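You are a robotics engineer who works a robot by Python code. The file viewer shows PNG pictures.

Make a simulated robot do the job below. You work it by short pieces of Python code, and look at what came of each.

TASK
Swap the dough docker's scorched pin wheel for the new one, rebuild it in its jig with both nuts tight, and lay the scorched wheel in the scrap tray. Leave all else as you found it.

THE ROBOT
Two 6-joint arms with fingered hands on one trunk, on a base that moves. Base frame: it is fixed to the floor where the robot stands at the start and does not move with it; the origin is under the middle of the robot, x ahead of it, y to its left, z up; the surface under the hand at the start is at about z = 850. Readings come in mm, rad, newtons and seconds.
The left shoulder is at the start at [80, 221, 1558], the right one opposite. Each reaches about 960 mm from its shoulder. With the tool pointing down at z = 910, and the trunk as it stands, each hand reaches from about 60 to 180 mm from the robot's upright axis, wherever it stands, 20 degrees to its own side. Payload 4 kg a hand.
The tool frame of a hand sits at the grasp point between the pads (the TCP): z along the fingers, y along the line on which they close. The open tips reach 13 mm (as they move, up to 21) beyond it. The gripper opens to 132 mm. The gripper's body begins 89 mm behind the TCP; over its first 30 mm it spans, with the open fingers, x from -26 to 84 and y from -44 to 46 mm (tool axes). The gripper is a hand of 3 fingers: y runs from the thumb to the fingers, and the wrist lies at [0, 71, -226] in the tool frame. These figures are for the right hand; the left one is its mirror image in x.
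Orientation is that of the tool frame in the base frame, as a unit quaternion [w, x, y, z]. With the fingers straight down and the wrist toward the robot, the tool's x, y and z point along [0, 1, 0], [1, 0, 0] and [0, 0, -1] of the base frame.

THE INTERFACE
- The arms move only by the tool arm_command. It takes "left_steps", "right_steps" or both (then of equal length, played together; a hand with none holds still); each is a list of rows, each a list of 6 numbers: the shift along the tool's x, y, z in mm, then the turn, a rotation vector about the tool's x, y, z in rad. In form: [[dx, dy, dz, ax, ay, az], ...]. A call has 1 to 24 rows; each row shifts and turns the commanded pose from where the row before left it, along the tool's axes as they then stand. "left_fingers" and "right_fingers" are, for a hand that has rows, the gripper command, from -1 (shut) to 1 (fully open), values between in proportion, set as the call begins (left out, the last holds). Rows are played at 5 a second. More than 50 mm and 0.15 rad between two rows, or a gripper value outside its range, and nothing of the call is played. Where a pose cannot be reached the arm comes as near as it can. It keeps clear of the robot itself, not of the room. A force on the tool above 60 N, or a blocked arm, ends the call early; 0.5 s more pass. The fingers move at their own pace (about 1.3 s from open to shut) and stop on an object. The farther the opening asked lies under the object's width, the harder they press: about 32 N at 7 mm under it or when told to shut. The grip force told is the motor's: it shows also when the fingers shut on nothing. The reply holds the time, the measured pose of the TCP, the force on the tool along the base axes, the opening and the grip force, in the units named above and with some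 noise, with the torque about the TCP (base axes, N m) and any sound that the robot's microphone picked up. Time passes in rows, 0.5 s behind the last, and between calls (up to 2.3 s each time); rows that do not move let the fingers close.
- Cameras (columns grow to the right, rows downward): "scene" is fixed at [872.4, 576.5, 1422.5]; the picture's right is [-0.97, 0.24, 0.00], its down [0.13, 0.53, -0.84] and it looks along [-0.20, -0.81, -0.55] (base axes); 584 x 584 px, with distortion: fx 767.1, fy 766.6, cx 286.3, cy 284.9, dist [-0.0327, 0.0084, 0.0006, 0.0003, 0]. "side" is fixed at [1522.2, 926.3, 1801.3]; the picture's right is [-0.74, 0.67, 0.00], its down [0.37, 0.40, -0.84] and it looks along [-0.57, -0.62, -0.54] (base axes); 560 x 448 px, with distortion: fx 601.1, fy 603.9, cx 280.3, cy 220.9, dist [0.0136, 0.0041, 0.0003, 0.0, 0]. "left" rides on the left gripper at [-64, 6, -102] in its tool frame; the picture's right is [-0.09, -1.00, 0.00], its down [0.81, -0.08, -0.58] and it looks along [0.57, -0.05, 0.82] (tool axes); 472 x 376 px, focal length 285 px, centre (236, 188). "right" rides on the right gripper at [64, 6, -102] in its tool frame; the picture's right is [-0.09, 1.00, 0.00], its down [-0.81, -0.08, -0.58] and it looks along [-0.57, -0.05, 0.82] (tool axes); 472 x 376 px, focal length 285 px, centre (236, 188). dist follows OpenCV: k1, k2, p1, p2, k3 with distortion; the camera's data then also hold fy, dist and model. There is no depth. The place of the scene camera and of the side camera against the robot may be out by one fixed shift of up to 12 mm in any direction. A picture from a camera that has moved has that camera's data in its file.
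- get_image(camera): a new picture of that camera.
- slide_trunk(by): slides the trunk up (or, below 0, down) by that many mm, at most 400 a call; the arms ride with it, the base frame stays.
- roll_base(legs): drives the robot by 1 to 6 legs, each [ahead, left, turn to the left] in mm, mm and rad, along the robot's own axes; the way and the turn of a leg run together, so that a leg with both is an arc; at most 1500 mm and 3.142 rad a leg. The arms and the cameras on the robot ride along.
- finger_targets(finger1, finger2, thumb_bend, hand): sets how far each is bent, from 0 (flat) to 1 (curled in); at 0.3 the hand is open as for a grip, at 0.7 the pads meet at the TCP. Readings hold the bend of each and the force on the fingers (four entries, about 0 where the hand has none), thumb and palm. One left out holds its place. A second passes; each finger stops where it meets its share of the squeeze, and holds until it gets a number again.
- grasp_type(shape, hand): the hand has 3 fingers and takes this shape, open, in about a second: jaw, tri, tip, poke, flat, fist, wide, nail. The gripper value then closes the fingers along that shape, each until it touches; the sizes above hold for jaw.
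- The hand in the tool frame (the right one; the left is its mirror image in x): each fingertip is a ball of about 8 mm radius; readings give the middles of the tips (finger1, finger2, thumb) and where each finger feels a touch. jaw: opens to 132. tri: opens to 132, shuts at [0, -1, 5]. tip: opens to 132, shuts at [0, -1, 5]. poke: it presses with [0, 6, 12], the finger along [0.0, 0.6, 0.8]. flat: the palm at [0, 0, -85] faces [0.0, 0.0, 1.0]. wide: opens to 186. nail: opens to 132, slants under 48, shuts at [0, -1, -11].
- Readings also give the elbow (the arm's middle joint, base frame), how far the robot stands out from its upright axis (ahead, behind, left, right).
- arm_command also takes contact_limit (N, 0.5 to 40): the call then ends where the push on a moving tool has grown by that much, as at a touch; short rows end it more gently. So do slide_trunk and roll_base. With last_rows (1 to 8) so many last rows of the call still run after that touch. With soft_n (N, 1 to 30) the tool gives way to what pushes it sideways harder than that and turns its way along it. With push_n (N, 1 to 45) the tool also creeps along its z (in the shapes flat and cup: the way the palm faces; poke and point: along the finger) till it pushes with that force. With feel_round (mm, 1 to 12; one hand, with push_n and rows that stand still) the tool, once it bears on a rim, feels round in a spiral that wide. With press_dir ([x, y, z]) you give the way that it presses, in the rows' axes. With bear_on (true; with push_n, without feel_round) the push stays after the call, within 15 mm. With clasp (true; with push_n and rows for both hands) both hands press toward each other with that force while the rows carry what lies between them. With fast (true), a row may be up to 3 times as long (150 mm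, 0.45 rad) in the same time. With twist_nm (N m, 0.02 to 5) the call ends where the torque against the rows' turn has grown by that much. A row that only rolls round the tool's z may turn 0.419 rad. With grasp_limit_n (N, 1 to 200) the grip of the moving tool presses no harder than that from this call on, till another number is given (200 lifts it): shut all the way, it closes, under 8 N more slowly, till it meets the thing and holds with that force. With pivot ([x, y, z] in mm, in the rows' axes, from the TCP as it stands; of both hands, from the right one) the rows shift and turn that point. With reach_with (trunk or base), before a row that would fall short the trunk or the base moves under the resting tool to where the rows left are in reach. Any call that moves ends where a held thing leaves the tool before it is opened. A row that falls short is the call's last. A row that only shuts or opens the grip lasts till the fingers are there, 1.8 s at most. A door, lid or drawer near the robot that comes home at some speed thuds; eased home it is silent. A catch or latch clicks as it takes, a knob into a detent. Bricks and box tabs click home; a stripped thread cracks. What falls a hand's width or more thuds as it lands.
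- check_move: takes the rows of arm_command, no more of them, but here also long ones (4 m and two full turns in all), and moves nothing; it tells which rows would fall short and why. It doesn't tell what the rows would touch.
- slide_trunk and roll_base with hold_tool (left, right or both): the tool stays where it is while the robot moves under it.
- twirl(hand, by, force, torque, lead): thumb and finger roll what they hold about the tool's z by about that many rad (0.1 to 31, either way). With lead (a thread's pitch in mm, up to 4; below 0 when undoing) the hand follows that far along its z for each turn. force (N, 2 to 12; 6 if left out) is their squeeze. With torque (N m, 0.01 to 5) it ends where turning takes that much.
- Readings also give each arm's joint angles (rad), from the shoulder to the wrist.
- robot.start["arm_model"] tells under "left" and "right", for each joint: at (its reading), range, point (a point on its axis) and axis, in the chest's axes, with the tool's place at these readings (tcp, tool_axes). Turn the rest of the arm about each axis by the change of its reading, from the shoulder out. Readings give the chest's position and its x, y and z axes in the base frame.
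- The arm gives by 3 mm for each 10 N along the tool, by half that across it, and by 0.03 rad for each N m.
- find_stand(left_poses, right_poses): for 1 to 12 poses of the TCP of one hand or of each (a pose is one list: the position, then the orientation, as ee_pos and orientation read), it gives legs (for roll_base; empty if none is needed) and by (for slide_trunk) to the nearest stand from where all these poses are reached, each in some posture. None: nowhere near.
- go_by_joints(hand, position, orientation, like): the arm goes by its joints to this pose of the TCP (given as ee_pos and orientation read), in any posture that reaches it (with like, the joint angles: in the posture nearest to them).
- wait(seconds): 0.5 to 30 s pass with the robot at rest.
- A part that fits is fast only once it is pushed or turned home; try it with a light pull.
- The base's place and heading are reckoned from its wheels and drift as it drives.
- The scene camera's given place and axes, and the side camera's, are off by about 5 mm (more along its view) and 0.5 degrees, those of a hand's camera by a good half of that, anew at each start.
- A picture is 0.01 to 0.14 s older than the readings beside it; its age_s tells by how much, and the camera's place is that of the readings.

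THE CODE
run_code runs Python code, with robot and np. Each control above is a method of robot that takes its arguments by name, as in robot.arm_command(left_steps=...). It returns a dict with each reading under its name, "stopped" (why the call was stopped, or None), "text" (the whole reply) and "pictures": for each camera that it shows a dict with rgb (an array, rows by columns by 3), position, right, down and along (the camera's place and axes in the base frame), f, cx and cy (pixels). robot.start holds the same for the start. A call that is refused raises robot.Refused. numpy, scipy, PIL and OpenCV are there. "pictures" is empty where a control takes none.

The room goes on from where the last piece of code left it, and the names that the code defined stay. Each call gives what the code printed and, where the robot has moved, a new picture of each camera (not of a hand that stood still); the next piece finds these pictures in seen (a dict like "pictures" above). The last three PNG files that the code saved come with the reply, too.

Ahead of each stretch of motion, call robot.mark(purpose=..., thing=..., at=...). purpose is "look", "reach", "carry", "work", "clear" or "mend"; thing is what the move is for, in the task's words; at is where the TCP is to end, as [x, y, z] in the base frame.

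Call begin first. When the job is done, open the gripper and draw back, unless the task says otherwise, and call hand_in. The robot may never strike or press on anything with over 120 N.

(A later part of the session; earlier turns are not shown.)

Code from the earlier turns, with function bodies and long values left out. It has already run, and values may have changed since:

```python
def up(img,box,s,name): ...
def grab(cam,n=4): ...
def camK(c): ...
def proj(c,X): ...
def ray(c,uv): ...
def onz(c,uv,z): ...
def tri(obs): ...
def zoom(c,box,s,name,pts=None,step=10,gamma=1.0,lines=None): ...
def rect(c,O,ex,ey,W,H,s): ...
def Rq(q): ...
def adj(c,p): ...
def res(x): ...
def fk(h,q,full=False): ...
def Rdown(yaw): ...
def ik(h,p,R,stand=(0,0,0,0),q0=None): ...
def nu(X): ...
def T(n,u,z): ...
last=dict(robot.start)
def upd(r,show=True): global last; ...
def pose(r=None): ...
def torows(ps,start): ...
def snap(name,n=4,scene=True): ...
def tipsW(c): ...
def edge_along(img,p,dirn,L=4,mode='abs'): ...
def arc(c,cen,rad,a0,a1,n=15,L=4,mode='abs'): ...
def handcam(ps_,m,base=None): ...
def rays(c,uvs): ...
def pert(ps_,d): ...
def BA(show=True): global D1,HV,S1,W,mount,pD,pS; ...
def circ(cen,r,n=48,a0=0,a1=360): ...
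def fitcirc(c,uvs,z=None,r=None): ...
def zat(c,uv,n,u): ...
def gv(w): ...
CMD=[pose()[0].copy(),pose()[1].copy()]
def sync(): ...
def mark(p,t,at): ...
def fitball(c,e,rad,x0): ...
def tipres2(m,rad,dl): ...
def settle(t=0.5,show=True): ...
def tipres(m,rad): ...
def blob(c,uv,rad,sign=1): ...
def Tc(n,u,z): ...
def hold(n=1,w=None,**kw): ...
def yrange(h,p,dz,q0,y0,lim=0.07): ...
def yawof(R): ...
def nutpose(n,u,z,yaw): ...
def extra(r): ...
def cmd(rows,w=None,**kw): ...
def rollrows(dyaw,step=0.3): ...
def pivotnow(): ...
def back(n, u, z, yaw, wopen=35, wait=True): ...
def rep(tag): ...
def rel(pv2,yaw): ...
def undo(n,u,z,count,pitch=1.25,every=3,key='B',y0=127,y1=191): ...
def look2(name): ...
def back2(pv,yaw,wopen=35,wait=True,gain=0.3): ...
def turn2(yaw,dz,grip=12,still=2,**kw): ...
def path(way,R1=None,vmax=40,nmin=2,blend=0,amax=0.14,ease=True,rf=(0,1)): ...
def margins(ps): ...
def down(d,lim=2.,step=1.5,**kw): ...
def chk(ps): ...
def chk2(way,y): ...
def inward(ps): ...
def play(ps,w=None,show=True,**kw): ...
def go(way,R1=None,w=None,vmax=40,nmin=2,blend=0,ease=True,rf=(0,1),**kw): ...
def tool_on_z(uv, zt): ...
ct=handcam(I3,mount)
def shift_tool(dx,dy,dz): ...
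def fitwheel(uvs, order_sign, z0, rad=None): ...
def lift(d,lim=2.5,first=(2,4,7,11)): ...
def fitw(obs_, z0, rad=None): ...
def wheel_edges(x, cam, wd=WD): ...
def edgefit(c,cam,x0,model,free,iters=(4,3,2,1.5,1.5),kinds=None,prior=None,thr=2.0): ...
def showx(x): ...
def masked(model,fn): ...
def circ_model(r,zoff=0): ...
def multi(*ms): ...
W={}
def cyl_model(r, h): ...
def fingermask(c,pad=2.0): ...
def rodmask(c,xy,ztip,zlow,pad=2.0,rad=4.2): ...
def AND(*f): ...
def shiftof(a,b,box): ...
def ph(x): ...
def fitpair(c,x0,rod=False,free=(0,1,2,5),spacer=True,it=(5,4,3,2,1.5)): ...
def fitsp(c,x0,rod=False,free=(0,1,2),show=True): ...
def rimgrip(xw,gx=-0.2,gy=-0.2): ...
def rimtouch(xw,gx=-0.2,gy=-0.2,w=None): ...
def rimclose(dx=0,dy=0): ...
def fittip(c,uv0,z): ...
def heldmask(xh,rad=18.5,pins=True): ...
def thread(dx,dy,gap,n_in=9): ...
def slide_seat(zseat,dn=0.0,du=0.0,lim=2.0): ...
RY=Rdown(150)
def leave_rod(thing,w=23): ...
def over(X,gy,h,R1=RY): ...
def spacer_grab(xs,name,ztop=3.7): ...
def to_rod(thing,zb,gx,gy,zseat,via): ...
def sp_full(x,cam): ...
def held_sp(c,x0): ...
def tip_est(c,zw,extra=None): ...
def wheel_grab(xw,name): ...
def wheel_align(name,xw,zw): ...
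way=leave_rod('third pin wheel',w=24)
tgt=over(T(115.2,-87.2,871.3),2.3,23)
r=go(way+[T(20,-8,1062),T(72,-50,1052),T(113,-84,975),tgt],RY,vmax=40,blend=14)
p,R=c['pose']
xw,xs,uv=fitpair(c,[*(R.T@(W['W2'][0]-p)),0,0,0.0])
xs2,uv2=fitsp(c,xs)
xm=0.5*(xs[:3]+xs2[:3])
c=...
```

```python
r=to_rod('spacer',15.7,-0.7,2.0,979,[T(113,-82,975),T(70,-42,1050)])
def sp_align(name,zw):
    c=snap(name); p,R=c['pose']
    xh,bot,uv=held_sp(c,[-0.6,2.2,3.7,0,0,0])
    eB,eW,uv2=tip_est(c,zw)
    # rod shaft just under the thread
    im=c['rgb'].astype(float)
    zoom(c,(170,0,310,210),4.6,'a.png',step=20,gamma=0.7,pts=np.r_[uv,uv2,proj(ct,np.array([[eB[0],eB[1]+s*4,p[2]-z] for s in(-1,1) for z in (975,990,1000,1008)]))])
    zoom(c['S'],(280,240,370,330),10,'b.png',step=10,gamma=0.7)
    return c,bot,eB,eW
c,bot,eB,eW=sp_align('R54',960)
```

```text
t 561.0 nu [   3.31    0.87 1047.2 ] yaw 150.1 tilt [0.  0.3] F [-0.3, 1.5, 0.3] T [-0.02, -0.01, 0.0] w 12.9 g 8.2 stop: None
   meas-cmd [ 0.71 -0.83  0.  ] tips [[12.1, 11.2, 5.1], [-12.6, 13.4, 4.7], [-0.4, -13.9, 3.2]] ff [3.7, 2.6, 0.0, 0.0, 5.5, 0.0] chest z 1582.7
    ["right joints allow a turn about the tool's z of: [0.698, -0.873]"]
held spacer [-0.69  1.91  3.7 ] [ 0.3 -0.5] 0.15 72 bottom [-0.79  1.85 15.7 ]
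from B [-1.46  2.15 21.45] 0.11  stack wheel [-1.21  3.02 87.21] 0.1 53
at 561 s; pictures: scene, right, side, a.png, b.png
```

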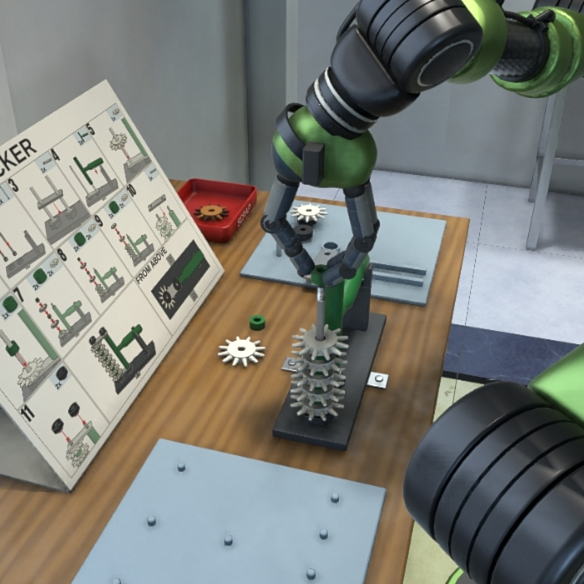

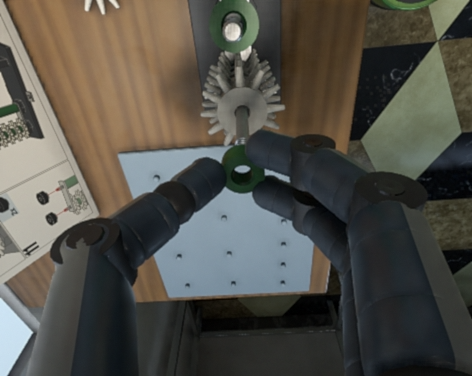

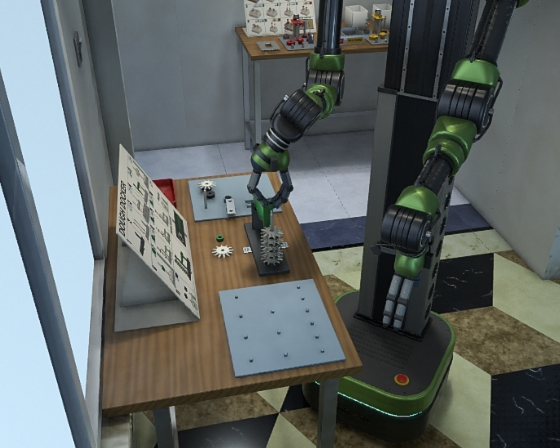

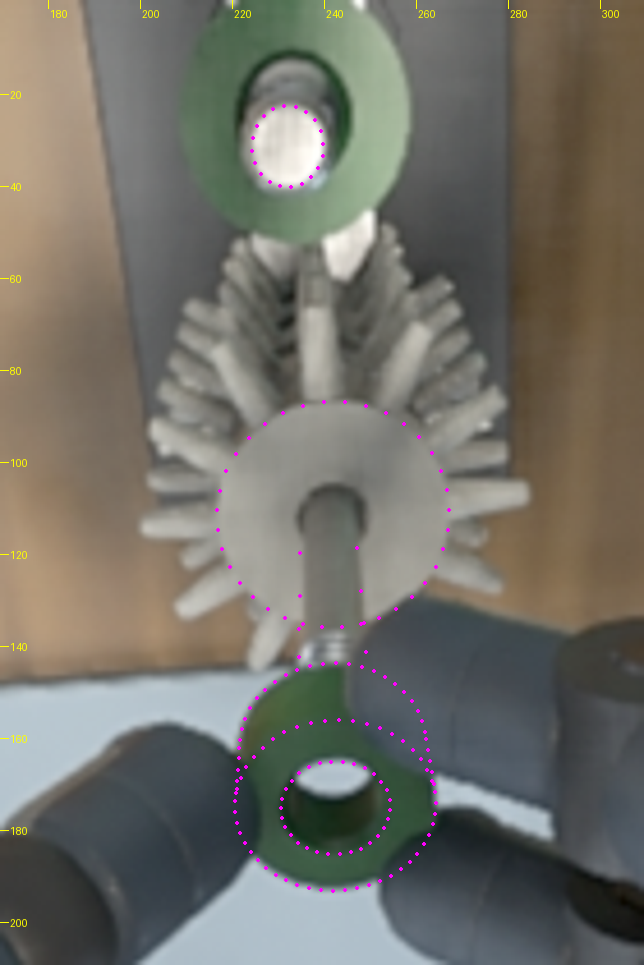

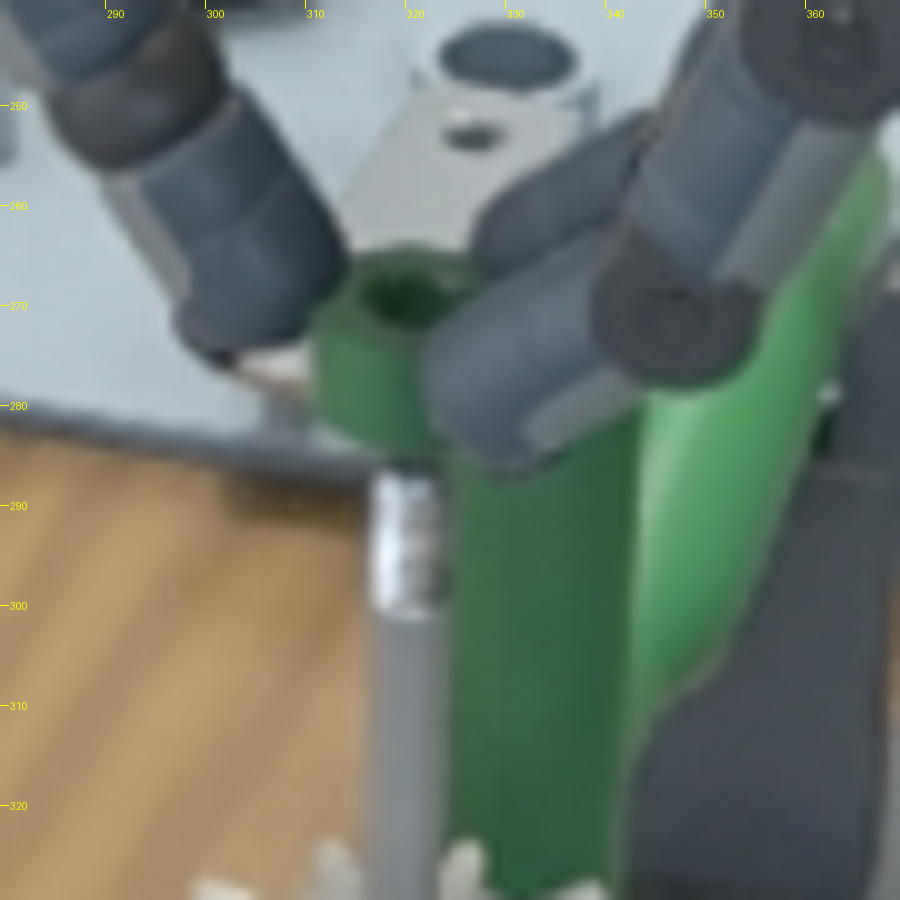

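```python
r=thread(-0.5,0.45,5.5,n_in=13)
c=snap('R55')
zoom(c,(160,90,330,250),5.5,'a.png',step=20,gamma=0.8)
if not r['stopped'] and np.hypot(*last['right_ft_force'][:2])<2 and last['right_finger forces'][4]>3:
    r=slide_seat(979.5,0.3,0,lim=1.7); print(last.get('right_touch'))
    c=snap('R56')
zoom(c['S'],(270,270,380,400),7,'b.png',step=20,gamma=0.7)
```

```text
t 564.1 nu [   1.77    1.94 1030.  ] yaw 150.3 tilt [-0.1  0.3] F [0.4, -0.1, 0.8] T [0.03, -0.01, 0.04] w 12.9 g 8.2 stop: None
   meas-cmd [-0.38 -0.26  0.8 ] tips [[12.1, 11.2, 5.1], [-12.6, 13.4, 4.7], [-0.4, -13.9, 3.2]] ff [3.7, 2.7, 0.0, 0.0, 5.6, 0.0] chest z 1582.7
    ["right joints allow a turn about the tool's z of: [0.873, -0.873]"]
t 567.9 nu [  1.33   2.5  979.8 ] yaw 150.3 tilt [-0.1  0.3] F [-0.3, 0.3, 0.6] T [-0.01, 0.01, 0.0] w 13.0 g 8.5 stop: stopped in row 17 (right hand): the force on the tool changed by as much as was asked; the commanded pose now lies on the row's line, as far along as the tool got
   meas-cmd [0. 0. 0.] tips [[12.1, 11.2, 5.1], [-12.1, 13.4, 4.5], [-0.4, -13.9, 3.2]] ff [3.9, 3.0, 0.1, 0.1, 5.9, 0.1] chest z 1582.6
    ["right joints allow a turn about the tool's z of: [1.047, -0.873]", "stopped in row 17 (right hand): the force on the tool changed by as much as was asked; the commanded pose now lies on the row's line, as far along as the tool got"]
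[[7.9, 6.6, 5.2], [-6.8, 8.8, 4.1], [-1.1, -7.8, 3.9]]
at 568 s; pictures: scene, right, side, a.png, b.png
```

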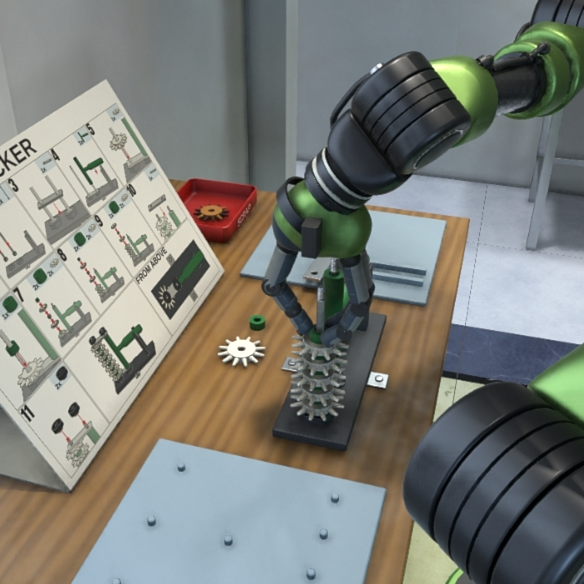

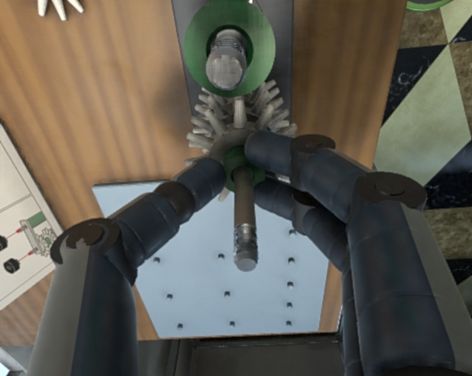

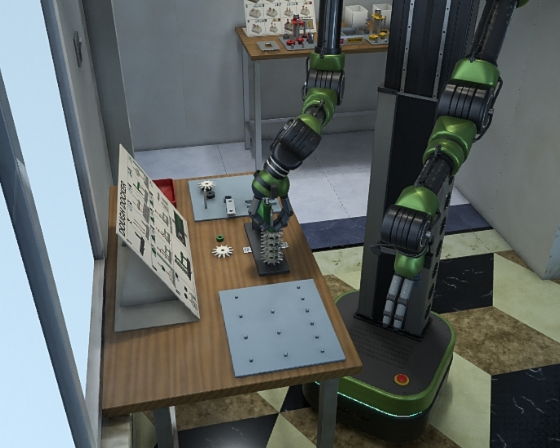

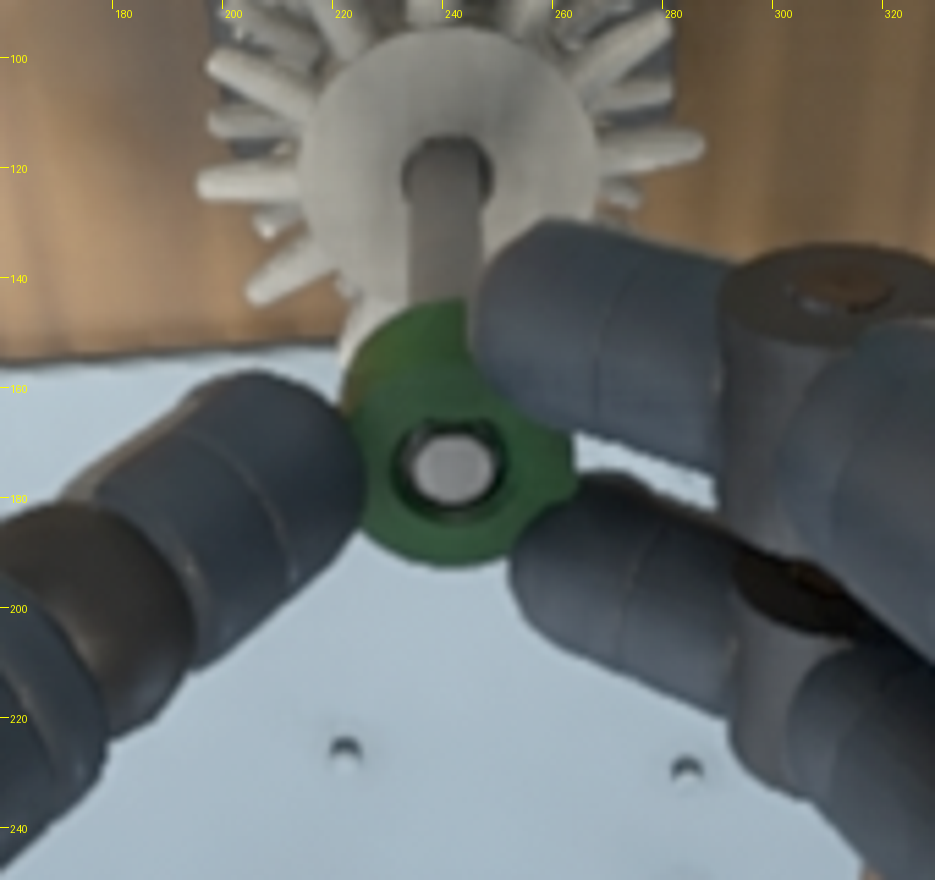

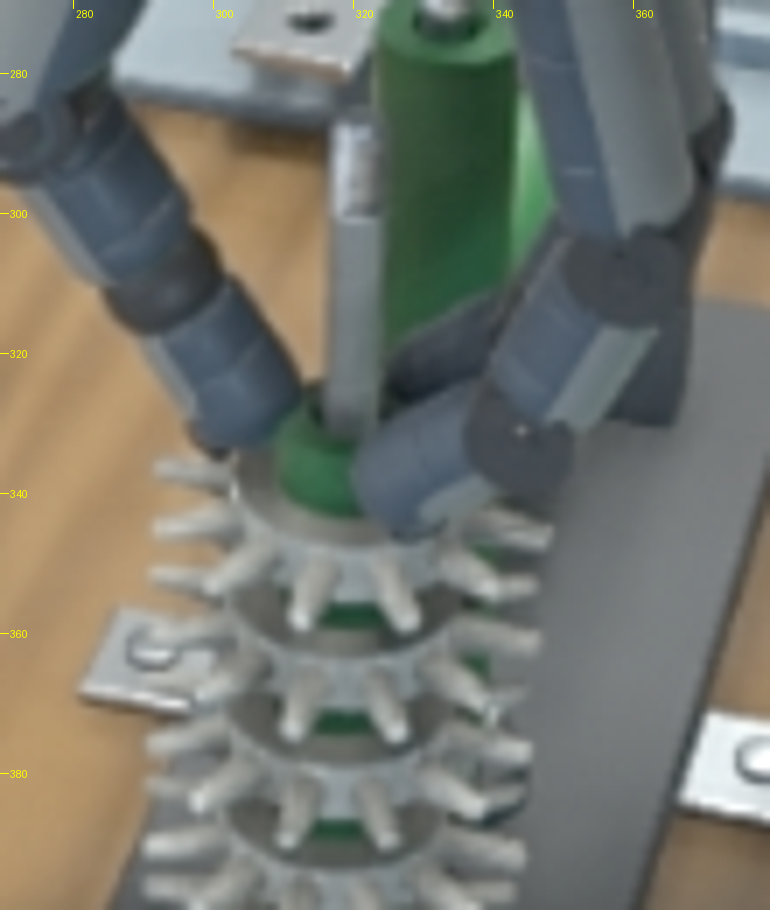

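```python
way=leave_rod('spacer',w=24)
R1=Rdown(149.4); tgt=over(T(117.2,-86.5,855.3),-0.2,37,R1)
mark('reach','second pin wheel',tgt-[0,0,20])
r=go(way+[T(20,-8,1062),T(72,-50,1052),T(114,-84,975),tgt],R1,vmax=40,blend=14)
c=snap('R57'); p,R=c['pose']
xw,_,uv=fitpair(c,[0,0,37,0,0,0],spacer=False)
zoom(c,(160,70,330,230),5.5,'a.png',step=20,gamma=0.8,pts=uv)
zoom(c['S'],(270,270,380,430),6,'c.png',step=20,gamma=0.7)
if abs(ph(xw))<3 and np.hypot(*xw[:2])<4: xw=wheel_grab(xw,'R58')
```

```text
["right joints allow a turn about the tool's z of: [1.047, -0.873]"]
t 572.3 nu [118.32 -88.73 891.4 ] yaw 149.2 tilt [0.1 0.1] F [0.4, -0.3, 0.3] T [0.02, -0.02, 0.01] w 26.1 g 0.1 stop: None
   meas-cmd [ 1.32 -2.23 -0.9 ] tips [[12.0, 19.4, 5.1], [-12.0, 19.1, 5.2], [-0.3, -21.1, 4.1]] ff [0.1, 0.1, 0.1, 0.0, 0.0, 0.0] chest z 1582.7
    ["right joints allow a turn about the tool's z of: [5.411, -0.524]"]
wheel (array([-0.59,  0.51, 36.2 ]), array([0., 0.]), np.float64(30.0)) 0.15 132 [117.85 -88.07 855.2 ]
t 574.9 nu [116.85 -85.99 871.4 ] yaw 149.2 tilt [0.1 0.1] F [-0.6, 0.0, 0.1] T [-0.02, -0.04, -0.02] w 23.9 g 0.1 stop: stopped in row 11 (right hand): the force on the tool changed by as much as was asked; the commanded pose now lies on the row's line, as far along as the tool got
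   meas-cmd [0. 0. 0.] tips [[12.6, 19.2, 5.2], [-11.2, 19.2, 5.4], [-0.4, -20.1, 4.2]] ff [0.1, 0.1, 0.0, 0.0, 0.0, 0.0] chest z 1581.4
    ["right joints allow a turn about the tool's z of: [5.411, -0.524]", "stopped in row 11 (right hand): the force on the tool changed by as much as was asked; the commanded pose now lies on the row's line, as far along as the tool got"]
wheel (array([-0.21, -0.82, 16.09]), array([0., 0.]), np.float64(0.4)) 0.15 94 [117.69 -85.77 855.31]
t 576.3 nu [117.25 -85.88 871.7 ] yaw 149.2 tilt [0.1 0.1] F [-0.4, 0.2, 1.8] T [-0.01, 0.06, 0.03] w 15.3 g 6.1 stop: None
   meas-cmd [0.09 0.11 0.9 ] tips [[12.9, 14.9, 4.5], [-12.4, 15.7, 5.1], [0.1, -15.9, 3.9]] ff [4.1, 2.8, 0.1, 0.1, 5.8, 0.1] chest z 1581.8
    ["right joints allow a turn about the tool's z of: [5.411, -0.524]"]
[[7.4, 13.8, 13.2], [-6.7, 13.6, 14.3], [-1.7, -16.8, 14.0]]
wheel (array([-0.47, -0.03, 16.42]), array([0., 0.]), np.float64(0.0)) 0.17 76 [117.3  -85.38 855.28]
at 576 s; pictures: scene, right, side, a.png, c.png, b.png
```

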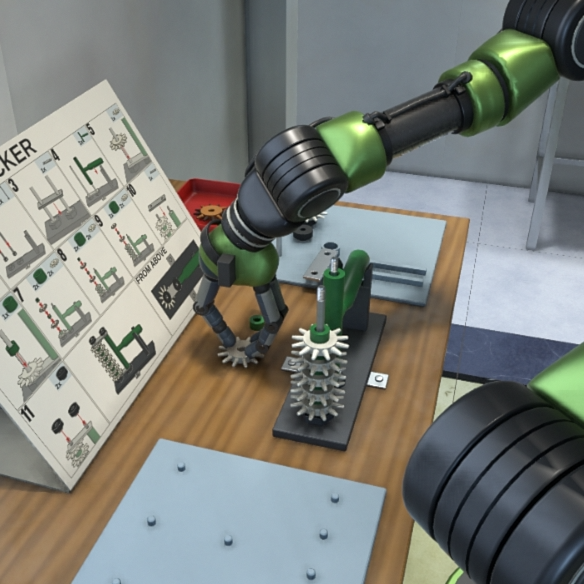

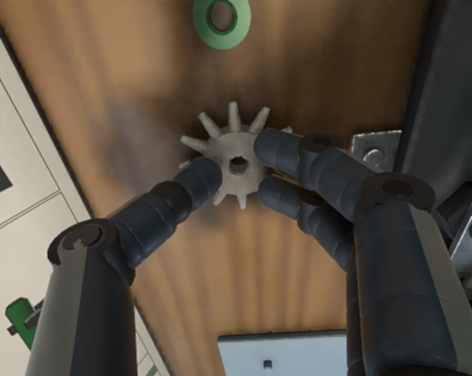

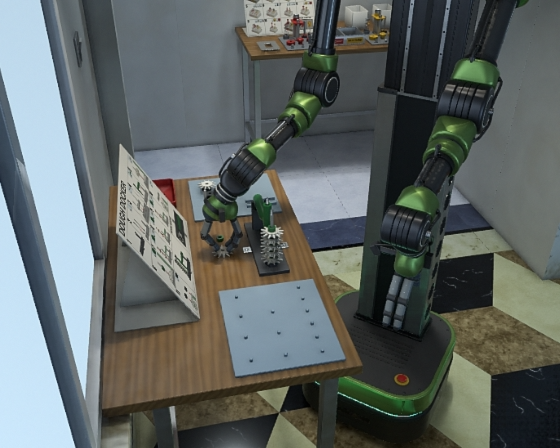

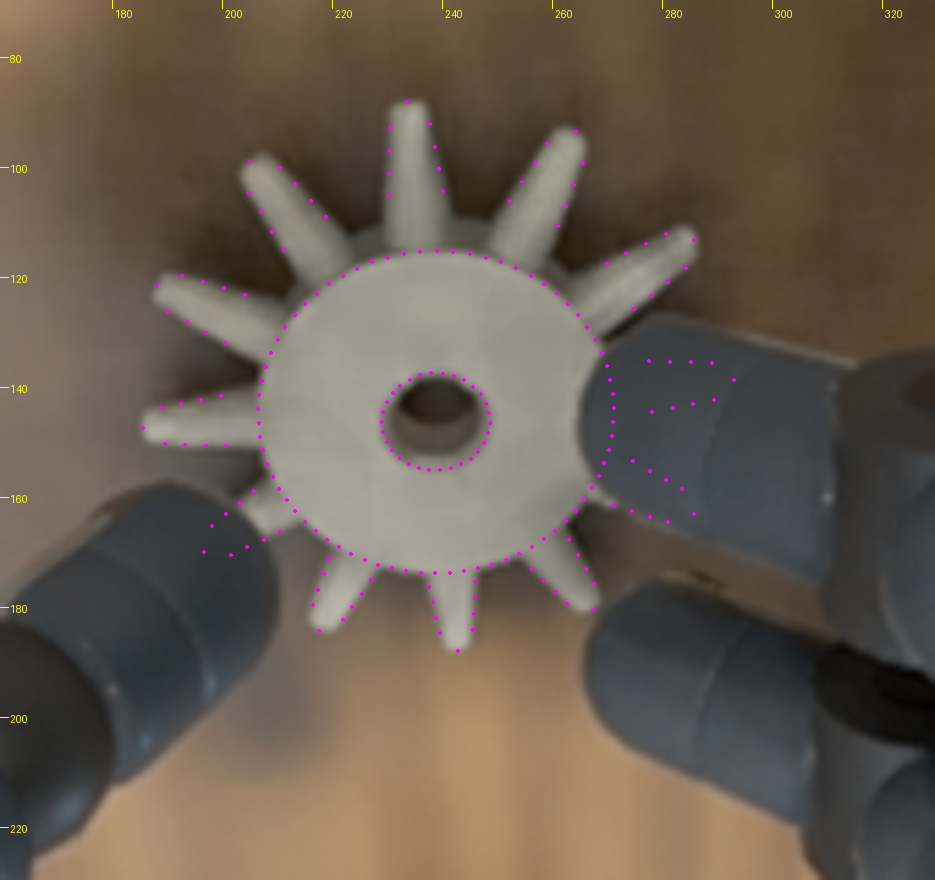

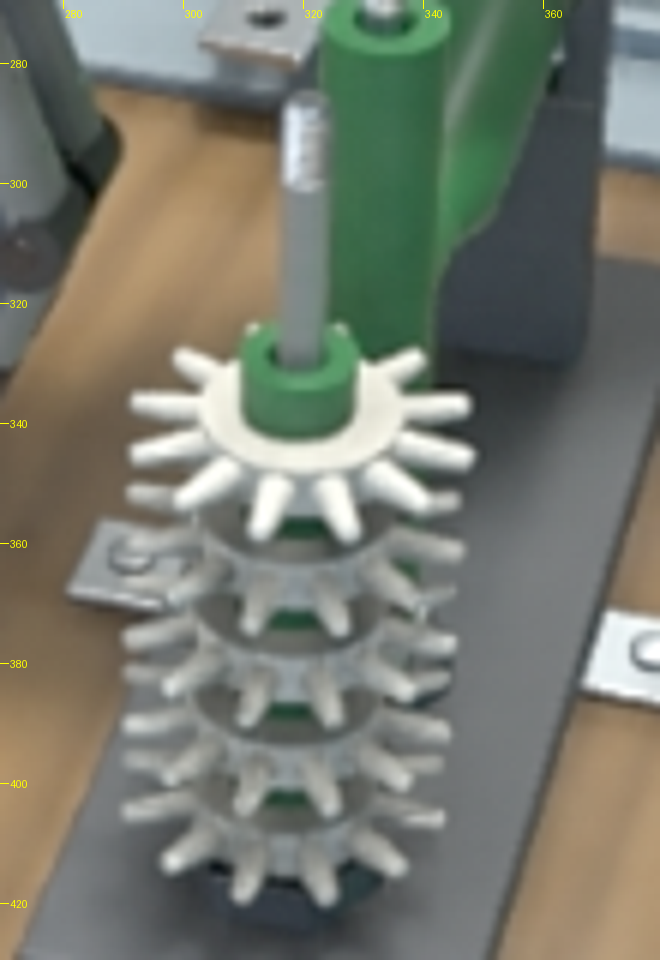

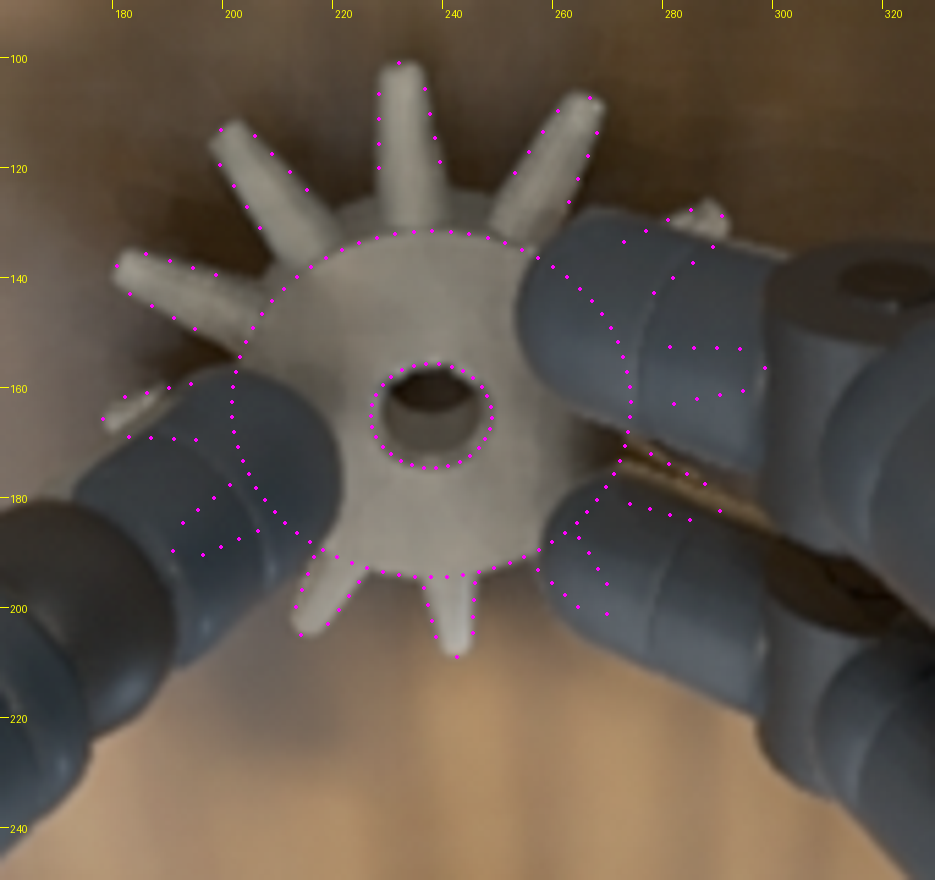

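```python
mark('carry','second pin wheel',T(1,2.4,998))
r=play([(CMD[0]+[0,0,z],CMD[1]) for z in (2,5,10)])
assert last['right_width']>10 and last['right_finger forces'][4]>3
r=to_rod('second pin wheel',21.0,-0.5,0.0,998,[T(113,-82,980),T(75,-42,1056)])
xw[2]=17.0
c,xw,eB,eW=wheel_align('R59',xw,960)
```

```text
t 577.4 nu [117.29 -87.36 880.4 ] yaw 149.2 tilt [0.1 0.1] F [0.0, -0.5, -0.4] T [-0.04, 0.01, -0.01] w 15.3 g 5.6 stop: None
   meas-cmd [ 0.13 -1.36 -0.4 ] tips [[12.9, 14.9, 4.5], [-12.4, 15.7, 5.1], [0.1, -15.9, 3.9]] ff [3.2, 2.6, 0.1, 0.1, 5.7, 0.1] chest z 1581.8
    ["right joints allow a turn about the tool's z of: [5.411, -0.524]"]
t 580.4 nu [   1.1    1.1 1052.8] yaw 149.7 tilt [-0.2 -0. ] F [0.5, -0.2, -0.3] T [-0.02, -0.04, 0.0] w 15.3 g 5.7 stop: None
   meas-cmd [ 0.5 -0.8  0.3] tips [[12.9, 14.9, 4.5], [-12.4, 15.7, 5.1], [0.1, -15.9, 3.9]] ff [2.9, 2.6, 0.0, 0.0, 5.4, 0.0] chest z 1581.8
    ["right joints allow a turn about the tool's z of: [0.698, -0.873]"]
wheel (array([-0.77,  0.01, 17.  ]), array([-0.9, -0.9]), np.float64(30.0)) 0.16 77 [   1.05    1.86 1035.8 ]
from B [-1.78  0.73 26.76] 0.16  stack wheel [-1.41  1.56 92.8 ] 0.13 39
at 580 s; pictures: scene, right, side, a.png, b.png
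```

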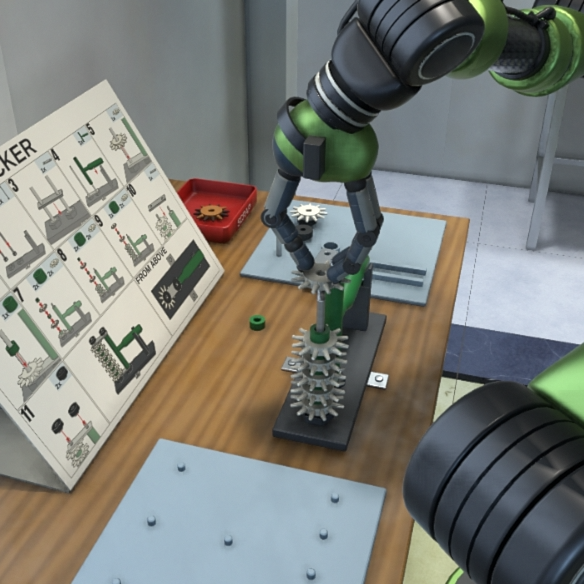

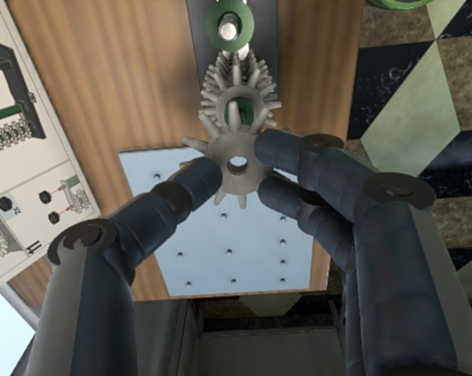

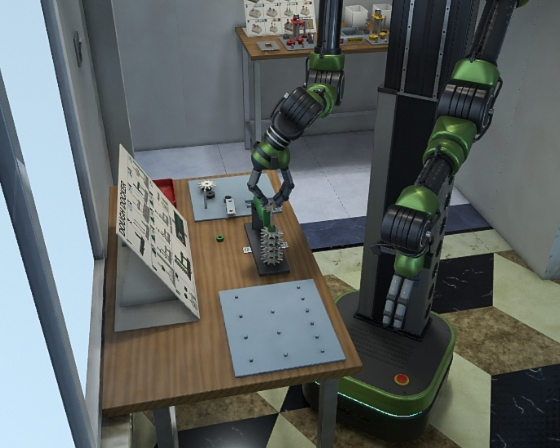

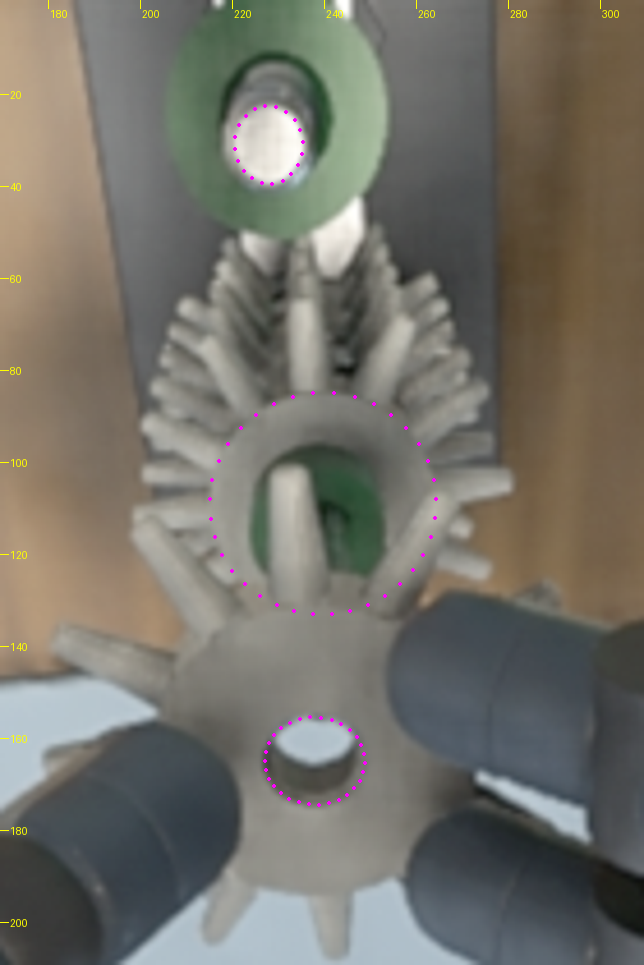

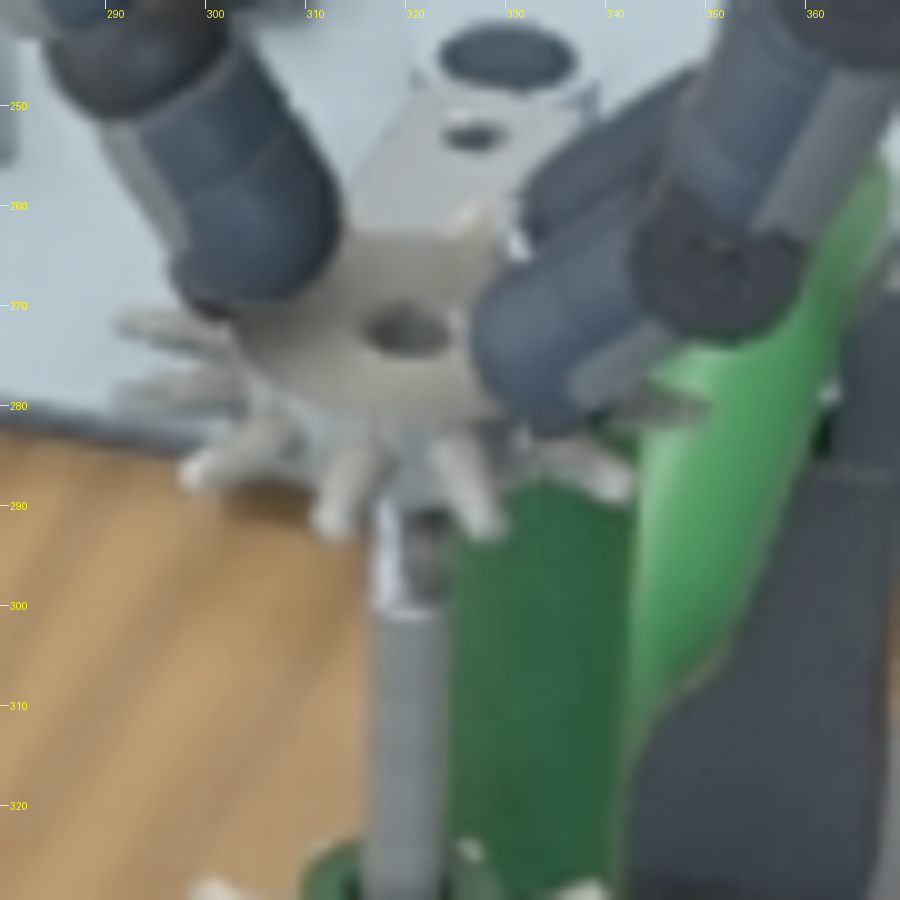

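```python
r=thread(-0.6,0.8,5.8,n_in=9)
c=snap('R60')
zoom(c,(160,90,330,250),5.5,'a.png',step=20,gamma=0.8)
if not r['stopped'] and np.hypot(*last['right_ft_force'][:2])<2 and last['right_width']>10:
    r=slide_seat(997.4,0.3,0); print(last.get('right_touch'))
    c=snap('R61')
zoom(c['S'],(270,270,380,400),7,'b.png',step=20,gamma=0.7)
```

```text
t 582.8 nu [   0.99    3.69 1039.6 ] yaw 149.7 tilt [-0.3 -0.1] F [-0.5, 0.0, -0.1] T [-0.02, 0.01, 0.01] w 15.3 g 6.0 stop: None
   meas-cmd [1.19 1.19 0.6 ] tips [[12.9, 14.9, 4.5], [-12.4, 15.7, 5.1], [0.1, -15.9, 3.9]] ff [2.9, 2.7, 0.0, 0.0, 5.2, 0.0] chest z 1581.8
    ["right joints allow a turn about the tool's z of: [0.698, -0.873]"]
t 586.1 nu [ -0.25   2.63 997.  ] yaw 149.7 tilt [-0.3 -0.1] F [0.0, -0.2, -0.7] T [-0.01, 0.03, -0.04] w 15.4 g 6.0 stop: stopped in row 14 (right hand): the force on the tool changed by as much as was asked; the commanded pose now lies on the row's line, as far along as the tool got
   meas-cmd [0. 0. 0.] tips [[12.9, 14.9, 4.5], [-12.4, 15.7, 5.1], [0.1, -15.9, 3.9]] ff [2.5, 2.7, 0.0, 0.0, 4.7, 0.0] chest z 1581.8
    ["right joints allow a turn about the tool's z of: [0.873, -0.873]", "stopped in row 14 (right hand): the force on the tool changed by as much as was asked; the commanded pose now lies on the row's line, as far along as the tool got"]
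[[6.6, 14.2, 13.9], [-7.3, 15.1, 14.5], [-0.8, -17.6, 14.2]]
at 586 s; pictures: scene, right, side, a.png, b.png
```

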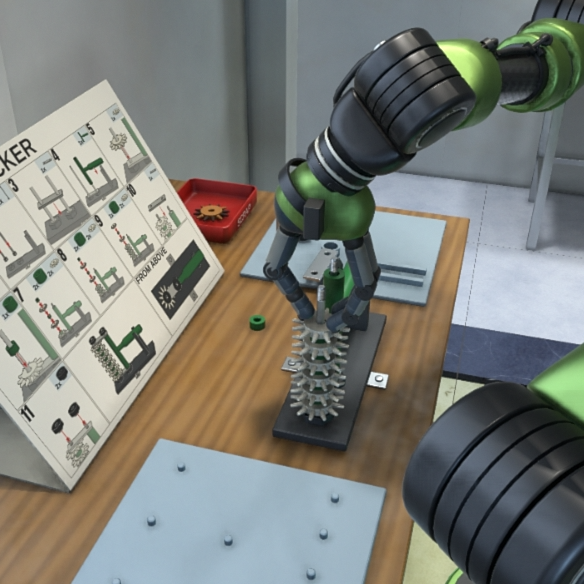

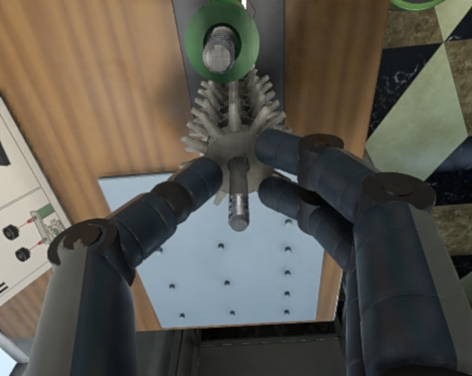

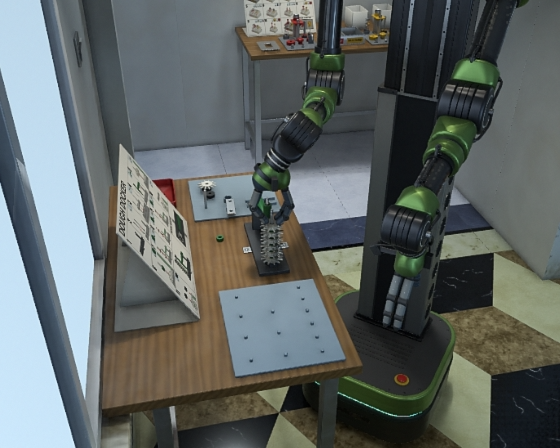

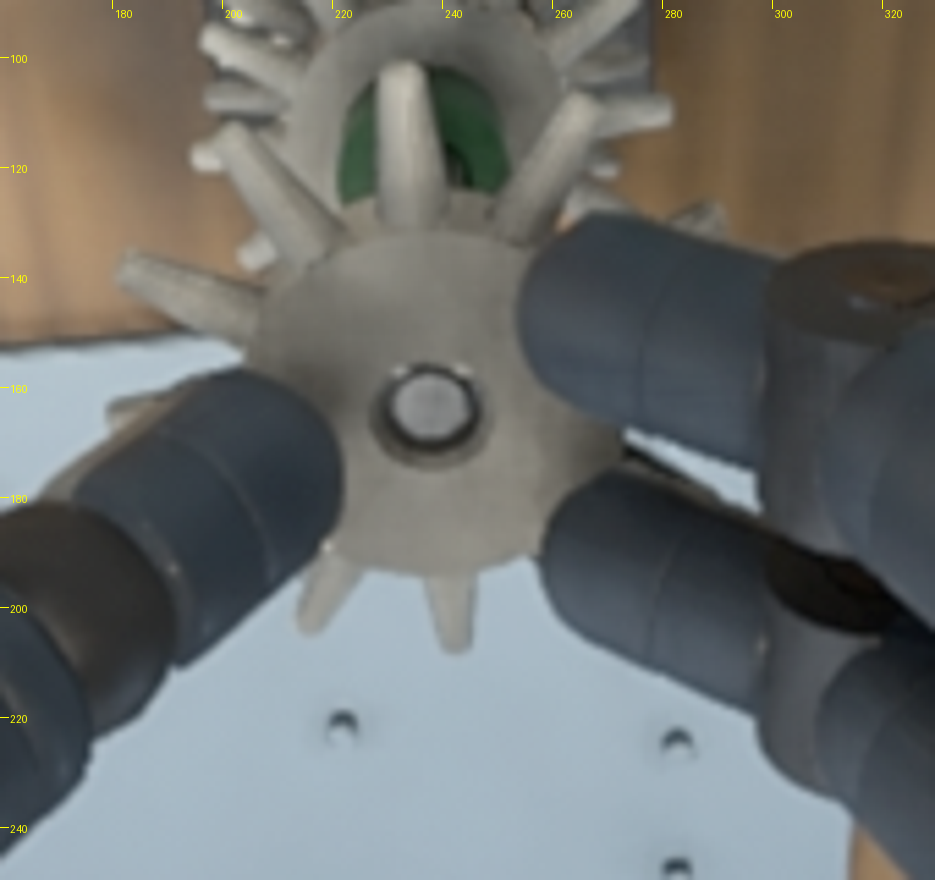

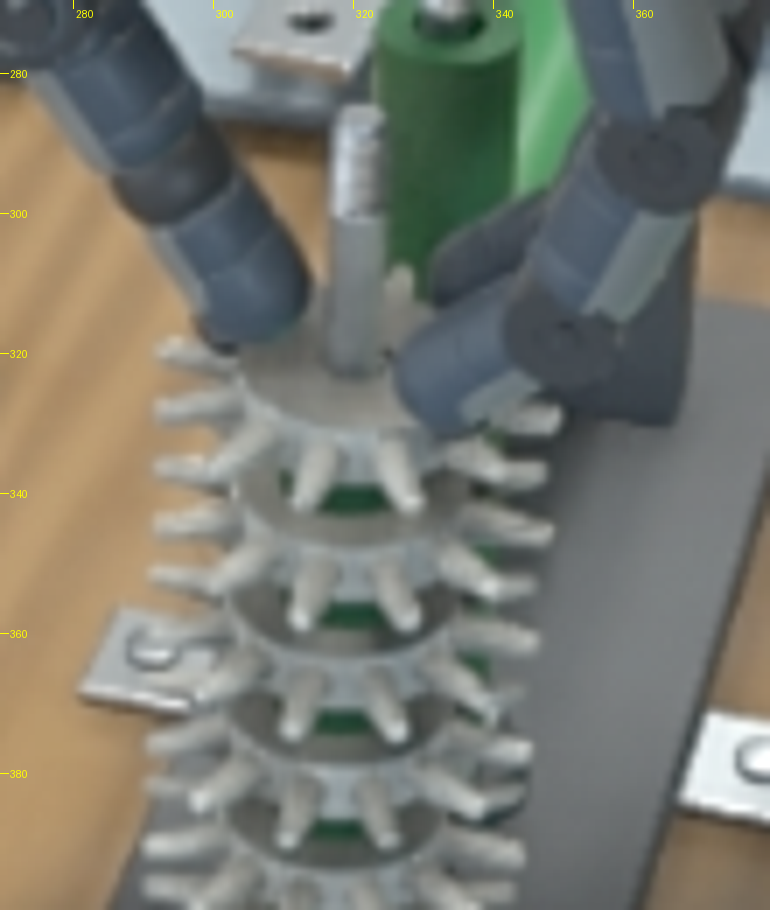

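```python
way=leave_rod('second pin wheel',w=24)
tgt=over(T(117.4,-147.2,863),2.3,23)
mark('reach','last spacer',tgt-[0,0,19])
r=go(way+[T(20,-10,1062),T(75,-72,1050),T(116,-142,970),tgt],RY,vmax=40,blend=14)
c=snap('R62'); p,R=c['pose']
xs,uv2=fitsp(c,[0,2.3,23])
zoom(c,(160,70,330,230),5.5,'c.png',step=20,gamma=0.8,pts=uv2)
xm=xs[:3].copy(); xm[2]=0.5*(xs[2]+23)
if np.hypot(xm[0],xm[1]-2.3)<4 and abs(xs[2]-23)<3.5: c=spacer_grab(xm,'R63',ztop=3.4)
```

```text
["right joints allow a turn about the tool's z of: [0.873, -0.873]"]
t 590.5 nu [ 121.43 -147.32  887.3 ] yaw 150.3 tilt [ 0.3 -0.2] F [0.4, 0.6, 0.2] T [-0.05, 0.02, 0.03] w 25.9 g 0.0 stop: None
   meas-cmd [ 1.73 -0.12  1.3 ] tips [[11.6, 21.9, 5.5], [-12.6, 20.1, 5.3], [-0.7, -20.8, 4.1]] ff [0.0, 0.0, 0.0, 0.1, 0.0, 0.0] chest z 1581.8
    ["right joints allow a turn about the tool's z of: [5.585, -0.349]"]
spacer [-0.84  3.17 24.1 ] [0. 0.] 0.09 60 [ 118.38 -146.57  863.19]
t 591.8 nu [ 119.63 -146.4   866.6 ] yaw 150.2 tilt [ 0.4 -0.1] F [-0.1, 0.3, 0.2] T [-0.02, -0.02, 0.01] w 19.8 g 0.1 stop: None
   meas-cmd [0.8  0.26 0.15] tips [[11.6, 18.0, 5.3], [-11.9, 18.2, 4.5], [0.2, -18.9, 4.8]] ff [0.1, 0.0, 0.1, 0.1, 0.0, 0.0] chest z 1581.8
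    ["right joints allow a turn about the tool's z of: [5.585, -0.349]"]
spacer [0.63 2.94 4.  ] [0. 0.] 0.11 48 [ 116.72 -147.04  862.58]
spacer [0.21 2.91 4.77] [0. 0.] 0.08 49 [ 116.75 -146.63  861.82]
spacer [0.42 2.93 4.38] [0. 0.] 0.1 49 [ 116.73 -146.84  862.2 ]
t 593.0 nu [ 120.09 -147.4   866.  ] yaw 150.2 tilt [ 0.4 -0.1] F [-0.6, 0.3, 0.0] T [-0.01, 0.0, 0.01] w 13.3 g 7.8 stop: None
   meas-cmd [ 1.58 -0.23  0.53] tips [[11.9, 13.2, 4.7], [-12.2, 14.9, 4.6], [0.5, -13.0, 3.3]] ff [2.4, 3.2, 0.0, 0.0, 5.1, 0.0] chest z 1581.8
    ["right joints allow a turn about the tool's z of: [5.585, -0.349]"]
[[5.9, 9.3, 4.6], [-7.9, 9.6, 4.6], [1.2, -6.0, 5.2]]
at 593 s; pictures: scene, right, side, c.png, a.png, b.png
```

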